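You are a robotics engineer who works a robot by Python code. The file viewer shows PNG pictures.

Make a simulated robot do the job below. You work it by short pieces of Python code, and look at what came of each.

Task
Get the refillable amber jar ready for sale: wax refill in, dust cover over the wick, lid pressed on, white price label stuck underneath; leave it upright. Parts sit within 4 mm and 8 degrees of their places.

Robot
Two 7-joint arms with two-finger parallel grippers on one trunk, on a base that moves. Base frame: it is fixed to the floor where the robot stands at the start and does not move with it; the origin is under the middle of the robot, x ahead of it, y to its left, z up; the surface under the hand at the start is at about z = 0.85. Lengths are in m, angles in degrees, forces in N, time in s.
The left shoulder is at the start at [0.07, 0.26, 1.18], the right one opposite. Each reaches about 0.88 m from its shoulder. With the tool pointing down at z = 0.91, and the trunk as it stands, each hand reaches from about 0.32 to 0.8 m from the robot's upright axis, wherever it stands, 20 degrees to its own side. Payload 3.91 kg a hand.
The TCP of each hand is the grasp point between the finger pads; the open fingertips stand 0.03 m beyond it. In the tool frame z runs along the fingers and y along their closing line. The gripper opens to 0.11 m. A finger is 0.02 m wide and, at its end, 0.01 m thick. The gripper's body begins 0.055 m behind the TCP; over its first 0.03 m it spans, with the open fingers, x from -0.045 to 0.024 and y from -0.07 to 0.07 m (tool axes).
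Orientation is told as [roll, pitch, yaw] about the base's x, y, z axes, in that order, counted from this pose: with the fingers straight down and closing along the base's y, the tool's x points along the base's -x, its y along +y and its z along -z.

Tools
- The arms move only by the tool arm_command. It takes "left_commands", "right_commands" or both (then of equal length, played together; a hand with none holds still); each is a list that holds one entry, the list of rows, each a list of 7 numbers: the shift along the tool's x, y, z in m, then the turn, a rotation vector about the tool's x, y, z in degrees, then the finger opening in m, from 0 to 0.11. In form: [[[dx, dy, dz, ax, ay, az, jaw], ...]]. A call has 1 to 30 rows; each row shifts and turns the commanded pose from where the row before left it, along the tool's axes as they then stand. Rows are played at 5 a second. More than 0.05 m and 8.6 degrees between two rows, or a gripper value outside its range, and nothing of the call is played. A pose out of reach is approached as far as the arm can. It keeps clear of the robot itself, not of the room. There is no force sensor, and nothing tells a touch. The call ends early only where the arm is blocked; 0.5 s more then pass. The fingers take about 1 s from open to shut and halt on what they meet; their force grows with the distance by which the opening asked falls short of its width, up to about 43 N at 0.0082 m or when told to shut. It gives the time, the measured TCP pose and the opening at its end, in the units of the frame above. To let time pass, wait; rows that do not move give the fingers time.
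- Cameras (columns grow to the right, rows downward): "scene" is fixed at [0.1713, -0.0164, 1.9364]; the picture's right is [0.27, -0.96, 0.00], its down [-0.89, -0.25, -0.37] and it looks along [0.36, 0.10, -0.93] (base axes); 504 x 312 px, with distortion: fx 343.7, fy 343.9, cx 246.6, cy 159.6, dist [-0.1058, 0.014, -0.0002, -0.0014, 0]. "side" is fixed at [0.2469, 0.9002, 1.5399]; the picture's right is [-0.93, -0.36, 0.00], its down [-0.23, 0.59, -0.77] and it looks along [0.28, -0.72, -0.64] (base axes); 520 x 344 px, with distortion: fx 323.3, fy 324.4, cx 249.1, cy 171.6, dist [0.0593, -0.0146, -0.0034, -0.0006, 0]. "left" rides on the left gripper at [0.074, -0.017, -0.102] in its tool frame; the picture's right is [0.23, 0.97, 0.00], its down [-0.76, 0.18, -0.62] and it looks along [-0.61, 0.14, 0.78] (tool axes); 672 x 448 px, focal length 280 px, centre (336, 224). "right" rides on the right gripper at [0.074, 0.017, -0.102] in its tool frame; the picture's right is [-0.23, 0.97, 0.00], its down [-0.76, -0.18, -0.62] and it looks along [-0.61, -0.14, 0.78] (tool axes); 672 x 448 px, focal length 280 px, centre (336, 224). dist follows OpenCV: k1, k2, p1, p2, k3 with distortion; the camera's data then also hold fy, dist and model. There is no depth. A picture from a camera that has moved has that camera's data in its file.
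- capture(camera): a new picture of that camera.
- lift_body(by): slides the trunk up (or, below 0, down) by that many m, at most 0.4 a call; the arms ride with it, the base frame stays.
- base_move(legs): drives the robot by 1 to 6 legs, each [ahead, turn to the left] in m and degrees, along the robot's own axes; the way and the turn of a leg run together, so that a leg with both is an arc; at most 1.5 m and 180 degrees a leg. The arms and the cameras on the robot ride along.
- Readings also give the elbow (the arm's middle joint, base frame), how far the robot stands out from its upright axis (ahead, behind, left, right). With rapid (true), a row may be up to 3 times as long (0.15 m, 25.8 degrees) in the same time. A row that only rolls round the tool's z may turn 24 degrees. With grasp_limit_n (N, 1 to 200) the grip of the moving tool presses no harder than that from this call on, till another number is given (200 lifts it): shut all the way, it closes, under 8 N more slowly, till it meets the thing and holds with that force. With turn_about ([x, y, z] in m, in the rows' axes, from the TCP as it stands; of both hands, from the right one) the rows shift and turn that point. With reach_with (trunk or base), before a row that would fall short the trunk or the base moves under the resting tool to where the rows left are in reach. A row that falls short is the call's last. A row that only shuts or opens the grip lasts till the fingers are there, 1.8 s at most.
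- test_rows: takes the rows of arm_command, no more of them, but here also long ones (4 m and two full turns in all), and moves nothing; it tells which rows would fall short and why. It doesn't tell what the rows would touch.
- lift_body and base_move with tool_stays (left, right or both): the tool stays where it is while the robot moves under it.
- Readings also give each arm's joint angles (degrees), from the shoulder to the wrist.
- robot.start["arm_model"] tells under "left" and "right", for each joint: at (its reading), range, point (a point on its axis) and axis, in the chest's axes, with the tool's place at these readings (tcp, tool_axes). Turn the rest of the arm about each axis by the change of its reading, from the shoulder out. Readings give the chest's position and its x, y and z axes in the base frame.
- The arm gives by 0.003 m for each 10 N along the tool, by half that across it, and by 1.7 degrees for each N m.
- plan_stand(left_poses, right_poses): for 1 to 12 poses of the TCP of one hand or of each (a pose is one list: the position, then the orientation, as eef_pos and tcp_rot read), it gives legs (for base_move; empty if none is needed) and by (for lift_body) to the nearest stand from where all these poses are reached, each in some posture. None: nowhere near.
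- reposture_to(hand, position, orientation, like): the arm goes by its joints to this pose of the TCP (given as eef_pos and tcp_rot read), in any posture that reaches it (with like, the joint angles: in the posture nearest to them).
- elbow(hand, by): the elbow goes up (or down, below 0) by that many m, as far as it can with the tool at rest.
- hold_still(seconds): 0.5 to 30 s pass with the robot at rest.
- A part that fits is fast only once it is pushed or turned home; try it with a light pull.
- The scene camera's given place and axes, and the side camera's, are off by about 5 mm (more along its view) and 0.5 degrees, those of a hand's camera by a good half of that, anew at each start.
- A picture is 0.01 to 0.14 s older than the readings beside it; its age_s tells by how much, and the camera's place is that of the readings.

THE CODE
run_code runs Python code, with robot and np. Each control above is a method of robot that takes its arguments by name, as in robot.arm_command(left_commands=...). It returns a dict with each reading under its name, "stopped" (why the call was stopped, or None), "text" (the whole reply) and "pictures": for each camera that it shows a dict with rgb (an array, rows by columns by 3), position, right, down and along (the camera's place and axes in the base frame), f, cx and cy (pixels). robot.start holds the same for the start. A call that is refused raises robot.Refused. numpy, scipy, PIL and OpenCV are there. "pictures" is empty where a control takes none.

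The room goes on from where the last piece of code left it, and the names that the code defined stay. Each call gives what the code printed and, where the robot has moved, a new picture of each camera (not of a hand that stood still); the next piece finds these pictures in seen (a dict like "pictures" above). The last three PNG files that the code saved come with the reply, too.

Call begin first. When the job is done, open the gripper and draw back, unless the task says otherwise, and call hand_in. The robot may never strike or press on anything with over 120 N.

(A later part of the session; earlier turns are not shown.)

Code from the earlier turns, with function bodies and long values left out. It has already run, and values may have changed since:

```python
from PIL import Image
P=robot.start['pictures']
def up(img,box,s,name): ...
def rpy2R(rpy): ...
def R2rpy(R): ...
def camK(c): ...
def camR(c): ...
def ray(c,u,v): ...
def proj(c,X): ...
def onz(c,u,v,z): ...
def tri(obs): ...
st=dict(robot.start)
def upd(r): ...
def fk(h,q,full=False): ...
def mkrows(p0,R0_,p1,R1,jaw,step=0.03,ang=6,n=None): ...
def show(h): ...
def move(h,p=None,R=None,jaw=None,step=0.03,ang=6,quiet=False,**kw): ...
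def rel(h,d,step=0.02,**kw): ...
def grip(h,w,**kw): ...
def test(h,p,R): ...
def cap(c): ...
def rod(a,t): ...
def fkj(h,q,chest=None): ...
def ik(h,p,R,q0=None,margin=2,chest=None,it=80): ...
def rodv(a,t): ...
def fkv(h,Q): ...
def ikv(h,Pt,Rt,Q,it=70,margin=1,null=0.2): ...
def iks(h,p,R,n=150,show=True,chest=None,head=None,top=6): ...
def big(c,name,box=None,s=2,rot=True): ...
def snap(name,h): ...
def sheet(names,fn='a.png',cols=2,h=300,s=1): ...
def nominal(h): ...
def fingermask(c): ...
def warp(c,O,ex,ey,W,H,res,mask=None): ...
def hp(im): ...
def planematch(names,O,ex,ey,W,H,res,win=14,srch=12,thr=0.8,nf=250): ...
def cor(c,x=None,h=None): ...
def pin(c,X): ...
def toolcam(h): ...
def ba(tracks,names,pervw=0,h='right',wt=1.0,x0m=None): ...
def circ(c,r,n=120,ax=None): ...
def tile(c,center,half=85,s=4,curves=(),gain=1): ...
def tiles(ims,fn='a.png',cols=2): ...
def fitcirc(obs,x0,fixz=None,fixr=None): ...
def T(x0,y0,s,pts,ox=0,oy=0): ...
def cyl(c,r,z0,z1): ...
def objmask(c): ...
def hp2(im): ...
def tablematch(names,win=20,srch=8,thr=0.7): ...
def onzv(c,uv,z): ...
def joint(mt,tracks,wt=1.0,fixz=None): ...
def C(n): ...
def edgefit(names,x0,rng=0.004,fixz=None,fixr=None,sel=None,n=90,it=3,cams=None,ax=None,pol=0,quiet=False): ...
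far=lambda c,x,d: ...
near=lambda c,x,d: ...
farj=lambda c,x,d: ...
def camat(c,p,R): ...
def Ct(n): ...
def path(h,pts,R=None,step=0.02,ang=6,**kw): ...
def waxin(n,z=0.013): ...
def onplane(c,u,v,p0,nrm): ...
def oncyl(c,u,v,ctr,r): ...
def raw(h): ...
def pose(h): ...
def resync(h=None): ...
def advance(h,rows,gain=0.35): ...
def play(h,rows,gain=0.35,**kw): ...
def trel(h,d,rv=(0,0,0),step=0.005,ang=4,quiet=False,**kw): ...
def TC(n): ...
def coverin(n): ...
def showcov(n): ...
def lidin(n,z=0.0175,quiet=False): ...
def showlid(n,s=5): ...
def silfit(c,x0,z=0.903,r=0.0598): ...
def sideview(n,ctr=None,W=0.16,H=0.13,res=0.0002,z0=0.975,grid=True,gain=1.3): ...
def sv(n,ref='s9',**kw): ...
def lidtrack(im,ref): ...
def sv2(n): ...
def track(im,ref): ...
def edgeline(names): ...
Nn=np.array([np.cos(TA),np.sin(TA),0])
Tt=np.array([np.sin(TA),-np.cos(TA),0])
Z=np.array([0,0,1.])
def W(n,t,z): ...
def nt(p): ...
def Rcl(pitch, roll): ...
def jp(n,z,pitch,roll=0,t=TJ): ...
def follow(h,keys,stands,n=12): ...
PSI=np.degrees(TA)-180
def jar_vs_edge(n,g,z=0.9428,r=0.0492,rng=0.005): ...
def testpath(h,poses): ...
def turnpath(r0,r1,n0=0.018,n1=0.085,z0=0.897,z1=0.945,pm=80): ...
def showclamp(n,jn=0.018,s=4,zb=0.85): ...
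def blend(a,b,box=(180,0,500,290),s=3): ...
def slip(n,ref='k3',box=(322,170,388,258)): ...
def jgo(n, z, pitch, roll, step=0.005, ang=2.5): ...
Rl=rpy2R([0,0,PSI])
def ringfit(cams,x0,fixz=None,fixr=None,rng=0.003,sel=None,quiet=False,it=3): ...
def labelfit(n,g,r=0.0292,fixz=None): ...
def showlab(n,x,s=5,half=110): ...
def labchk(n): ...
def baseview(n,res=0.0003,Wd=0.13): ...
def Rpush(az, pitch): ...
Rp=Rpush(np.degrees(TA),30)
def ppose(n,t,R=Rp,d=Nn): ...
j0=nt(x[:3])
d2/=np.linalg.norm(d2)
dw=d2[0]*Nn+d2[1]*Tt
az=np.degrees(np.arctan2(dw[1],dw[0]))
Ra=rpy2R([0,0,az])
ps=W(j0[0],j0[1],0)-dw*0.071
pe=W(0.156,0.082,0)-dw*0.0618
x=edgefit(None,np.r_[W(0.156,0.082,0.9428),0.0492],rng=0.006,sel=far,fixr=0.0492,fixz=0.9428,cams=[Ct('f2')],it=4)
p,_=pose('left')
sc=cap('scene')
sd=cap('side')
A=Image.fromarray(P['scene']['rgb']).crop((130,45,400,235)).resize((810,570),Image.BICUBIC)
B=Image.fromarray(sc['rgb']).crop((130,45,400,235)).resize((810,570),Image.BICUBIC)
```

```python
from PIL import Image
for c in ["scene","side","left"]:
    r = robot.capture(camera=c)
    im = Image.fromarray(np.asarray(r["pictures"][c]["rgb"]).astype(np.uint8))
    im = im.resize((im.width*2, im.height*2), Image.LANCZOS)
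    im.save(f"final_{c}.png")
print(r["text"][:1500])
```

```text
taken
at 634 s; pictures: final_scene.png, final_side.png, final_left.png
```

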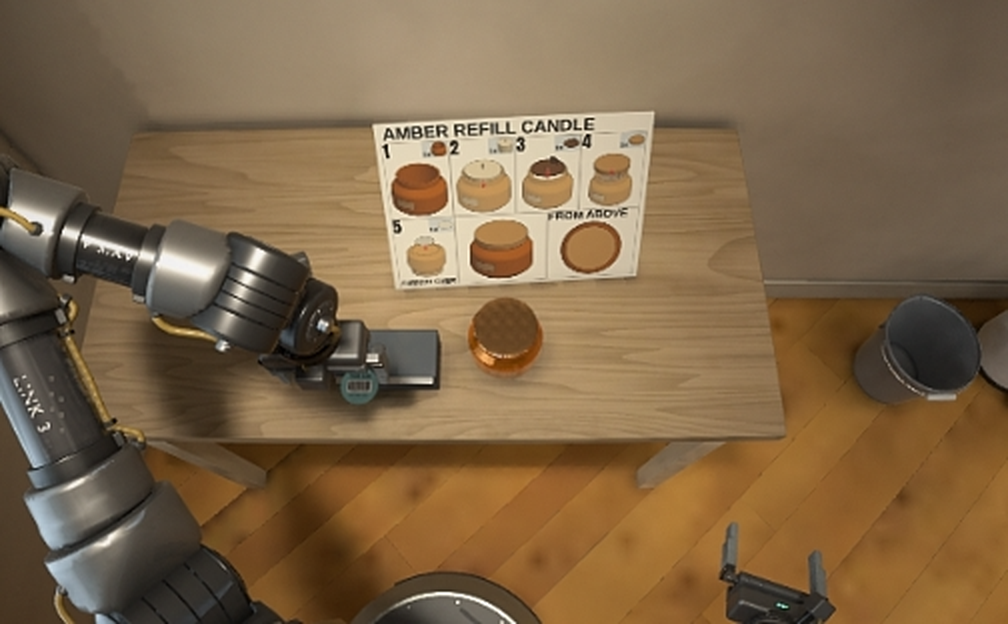

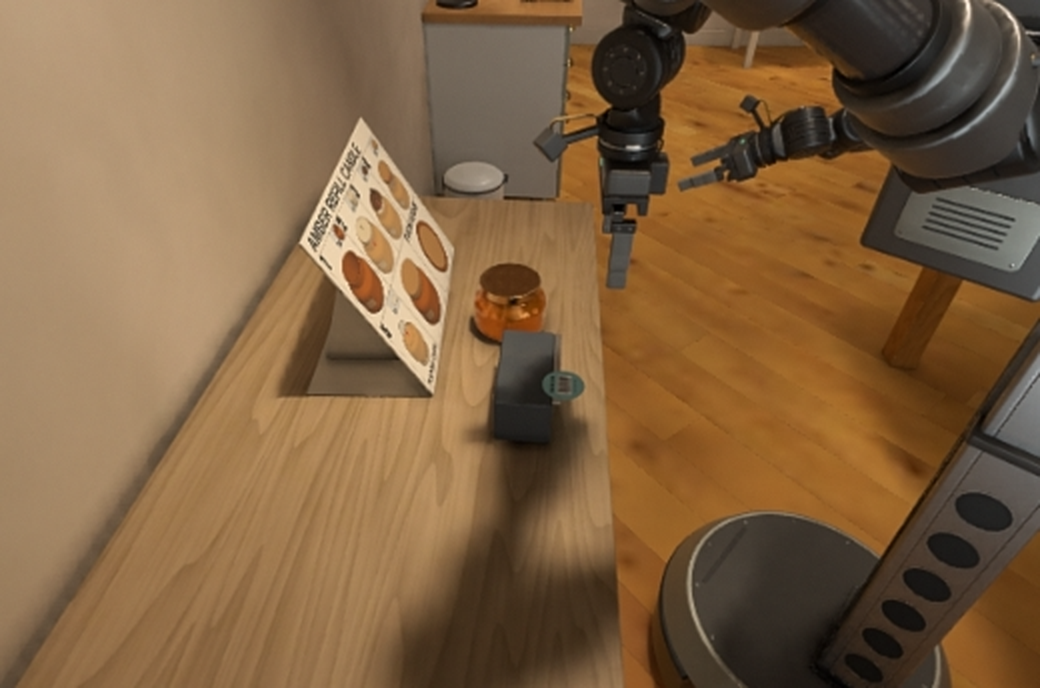

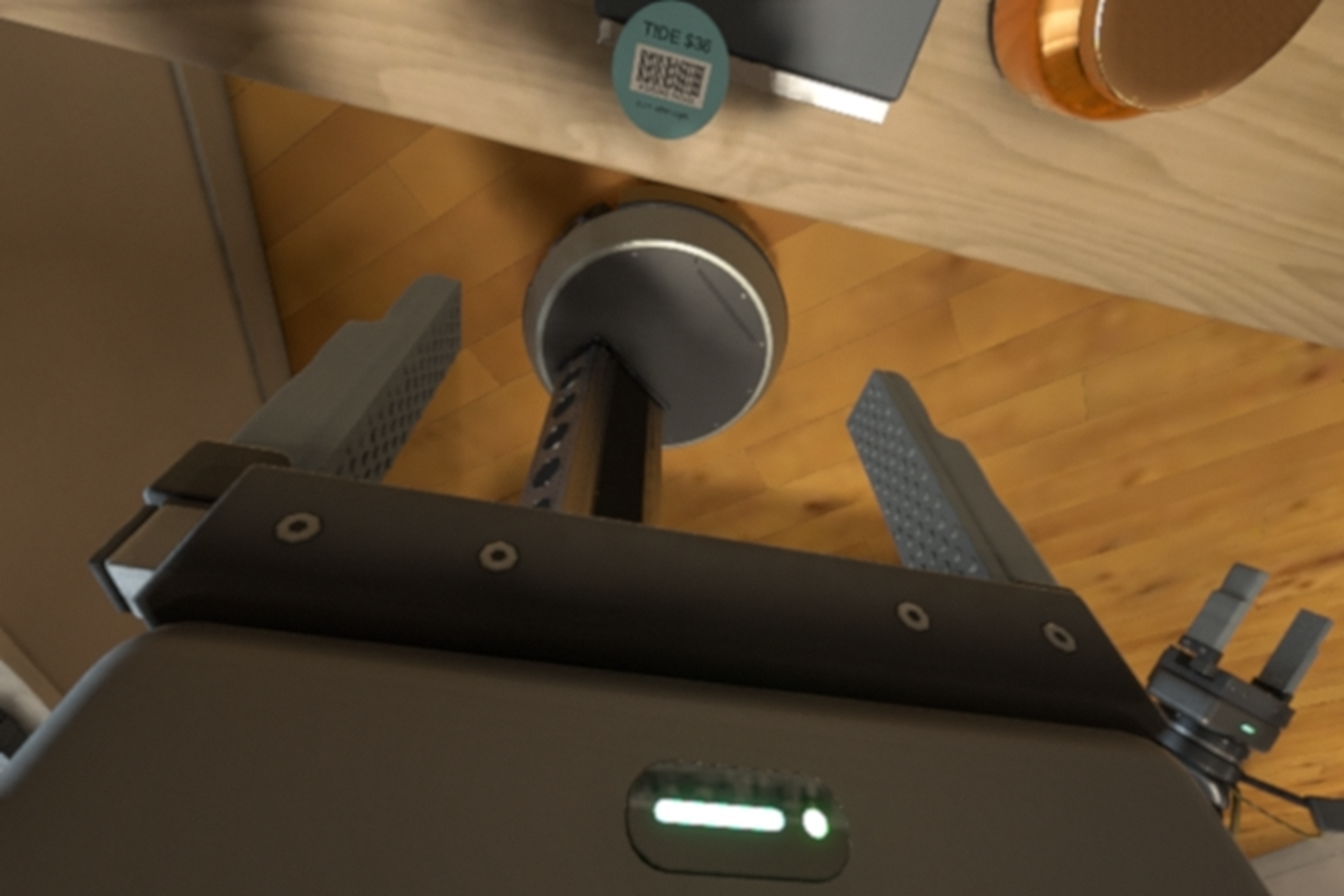

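Request:
hand_in()

```text
Handed in.
```

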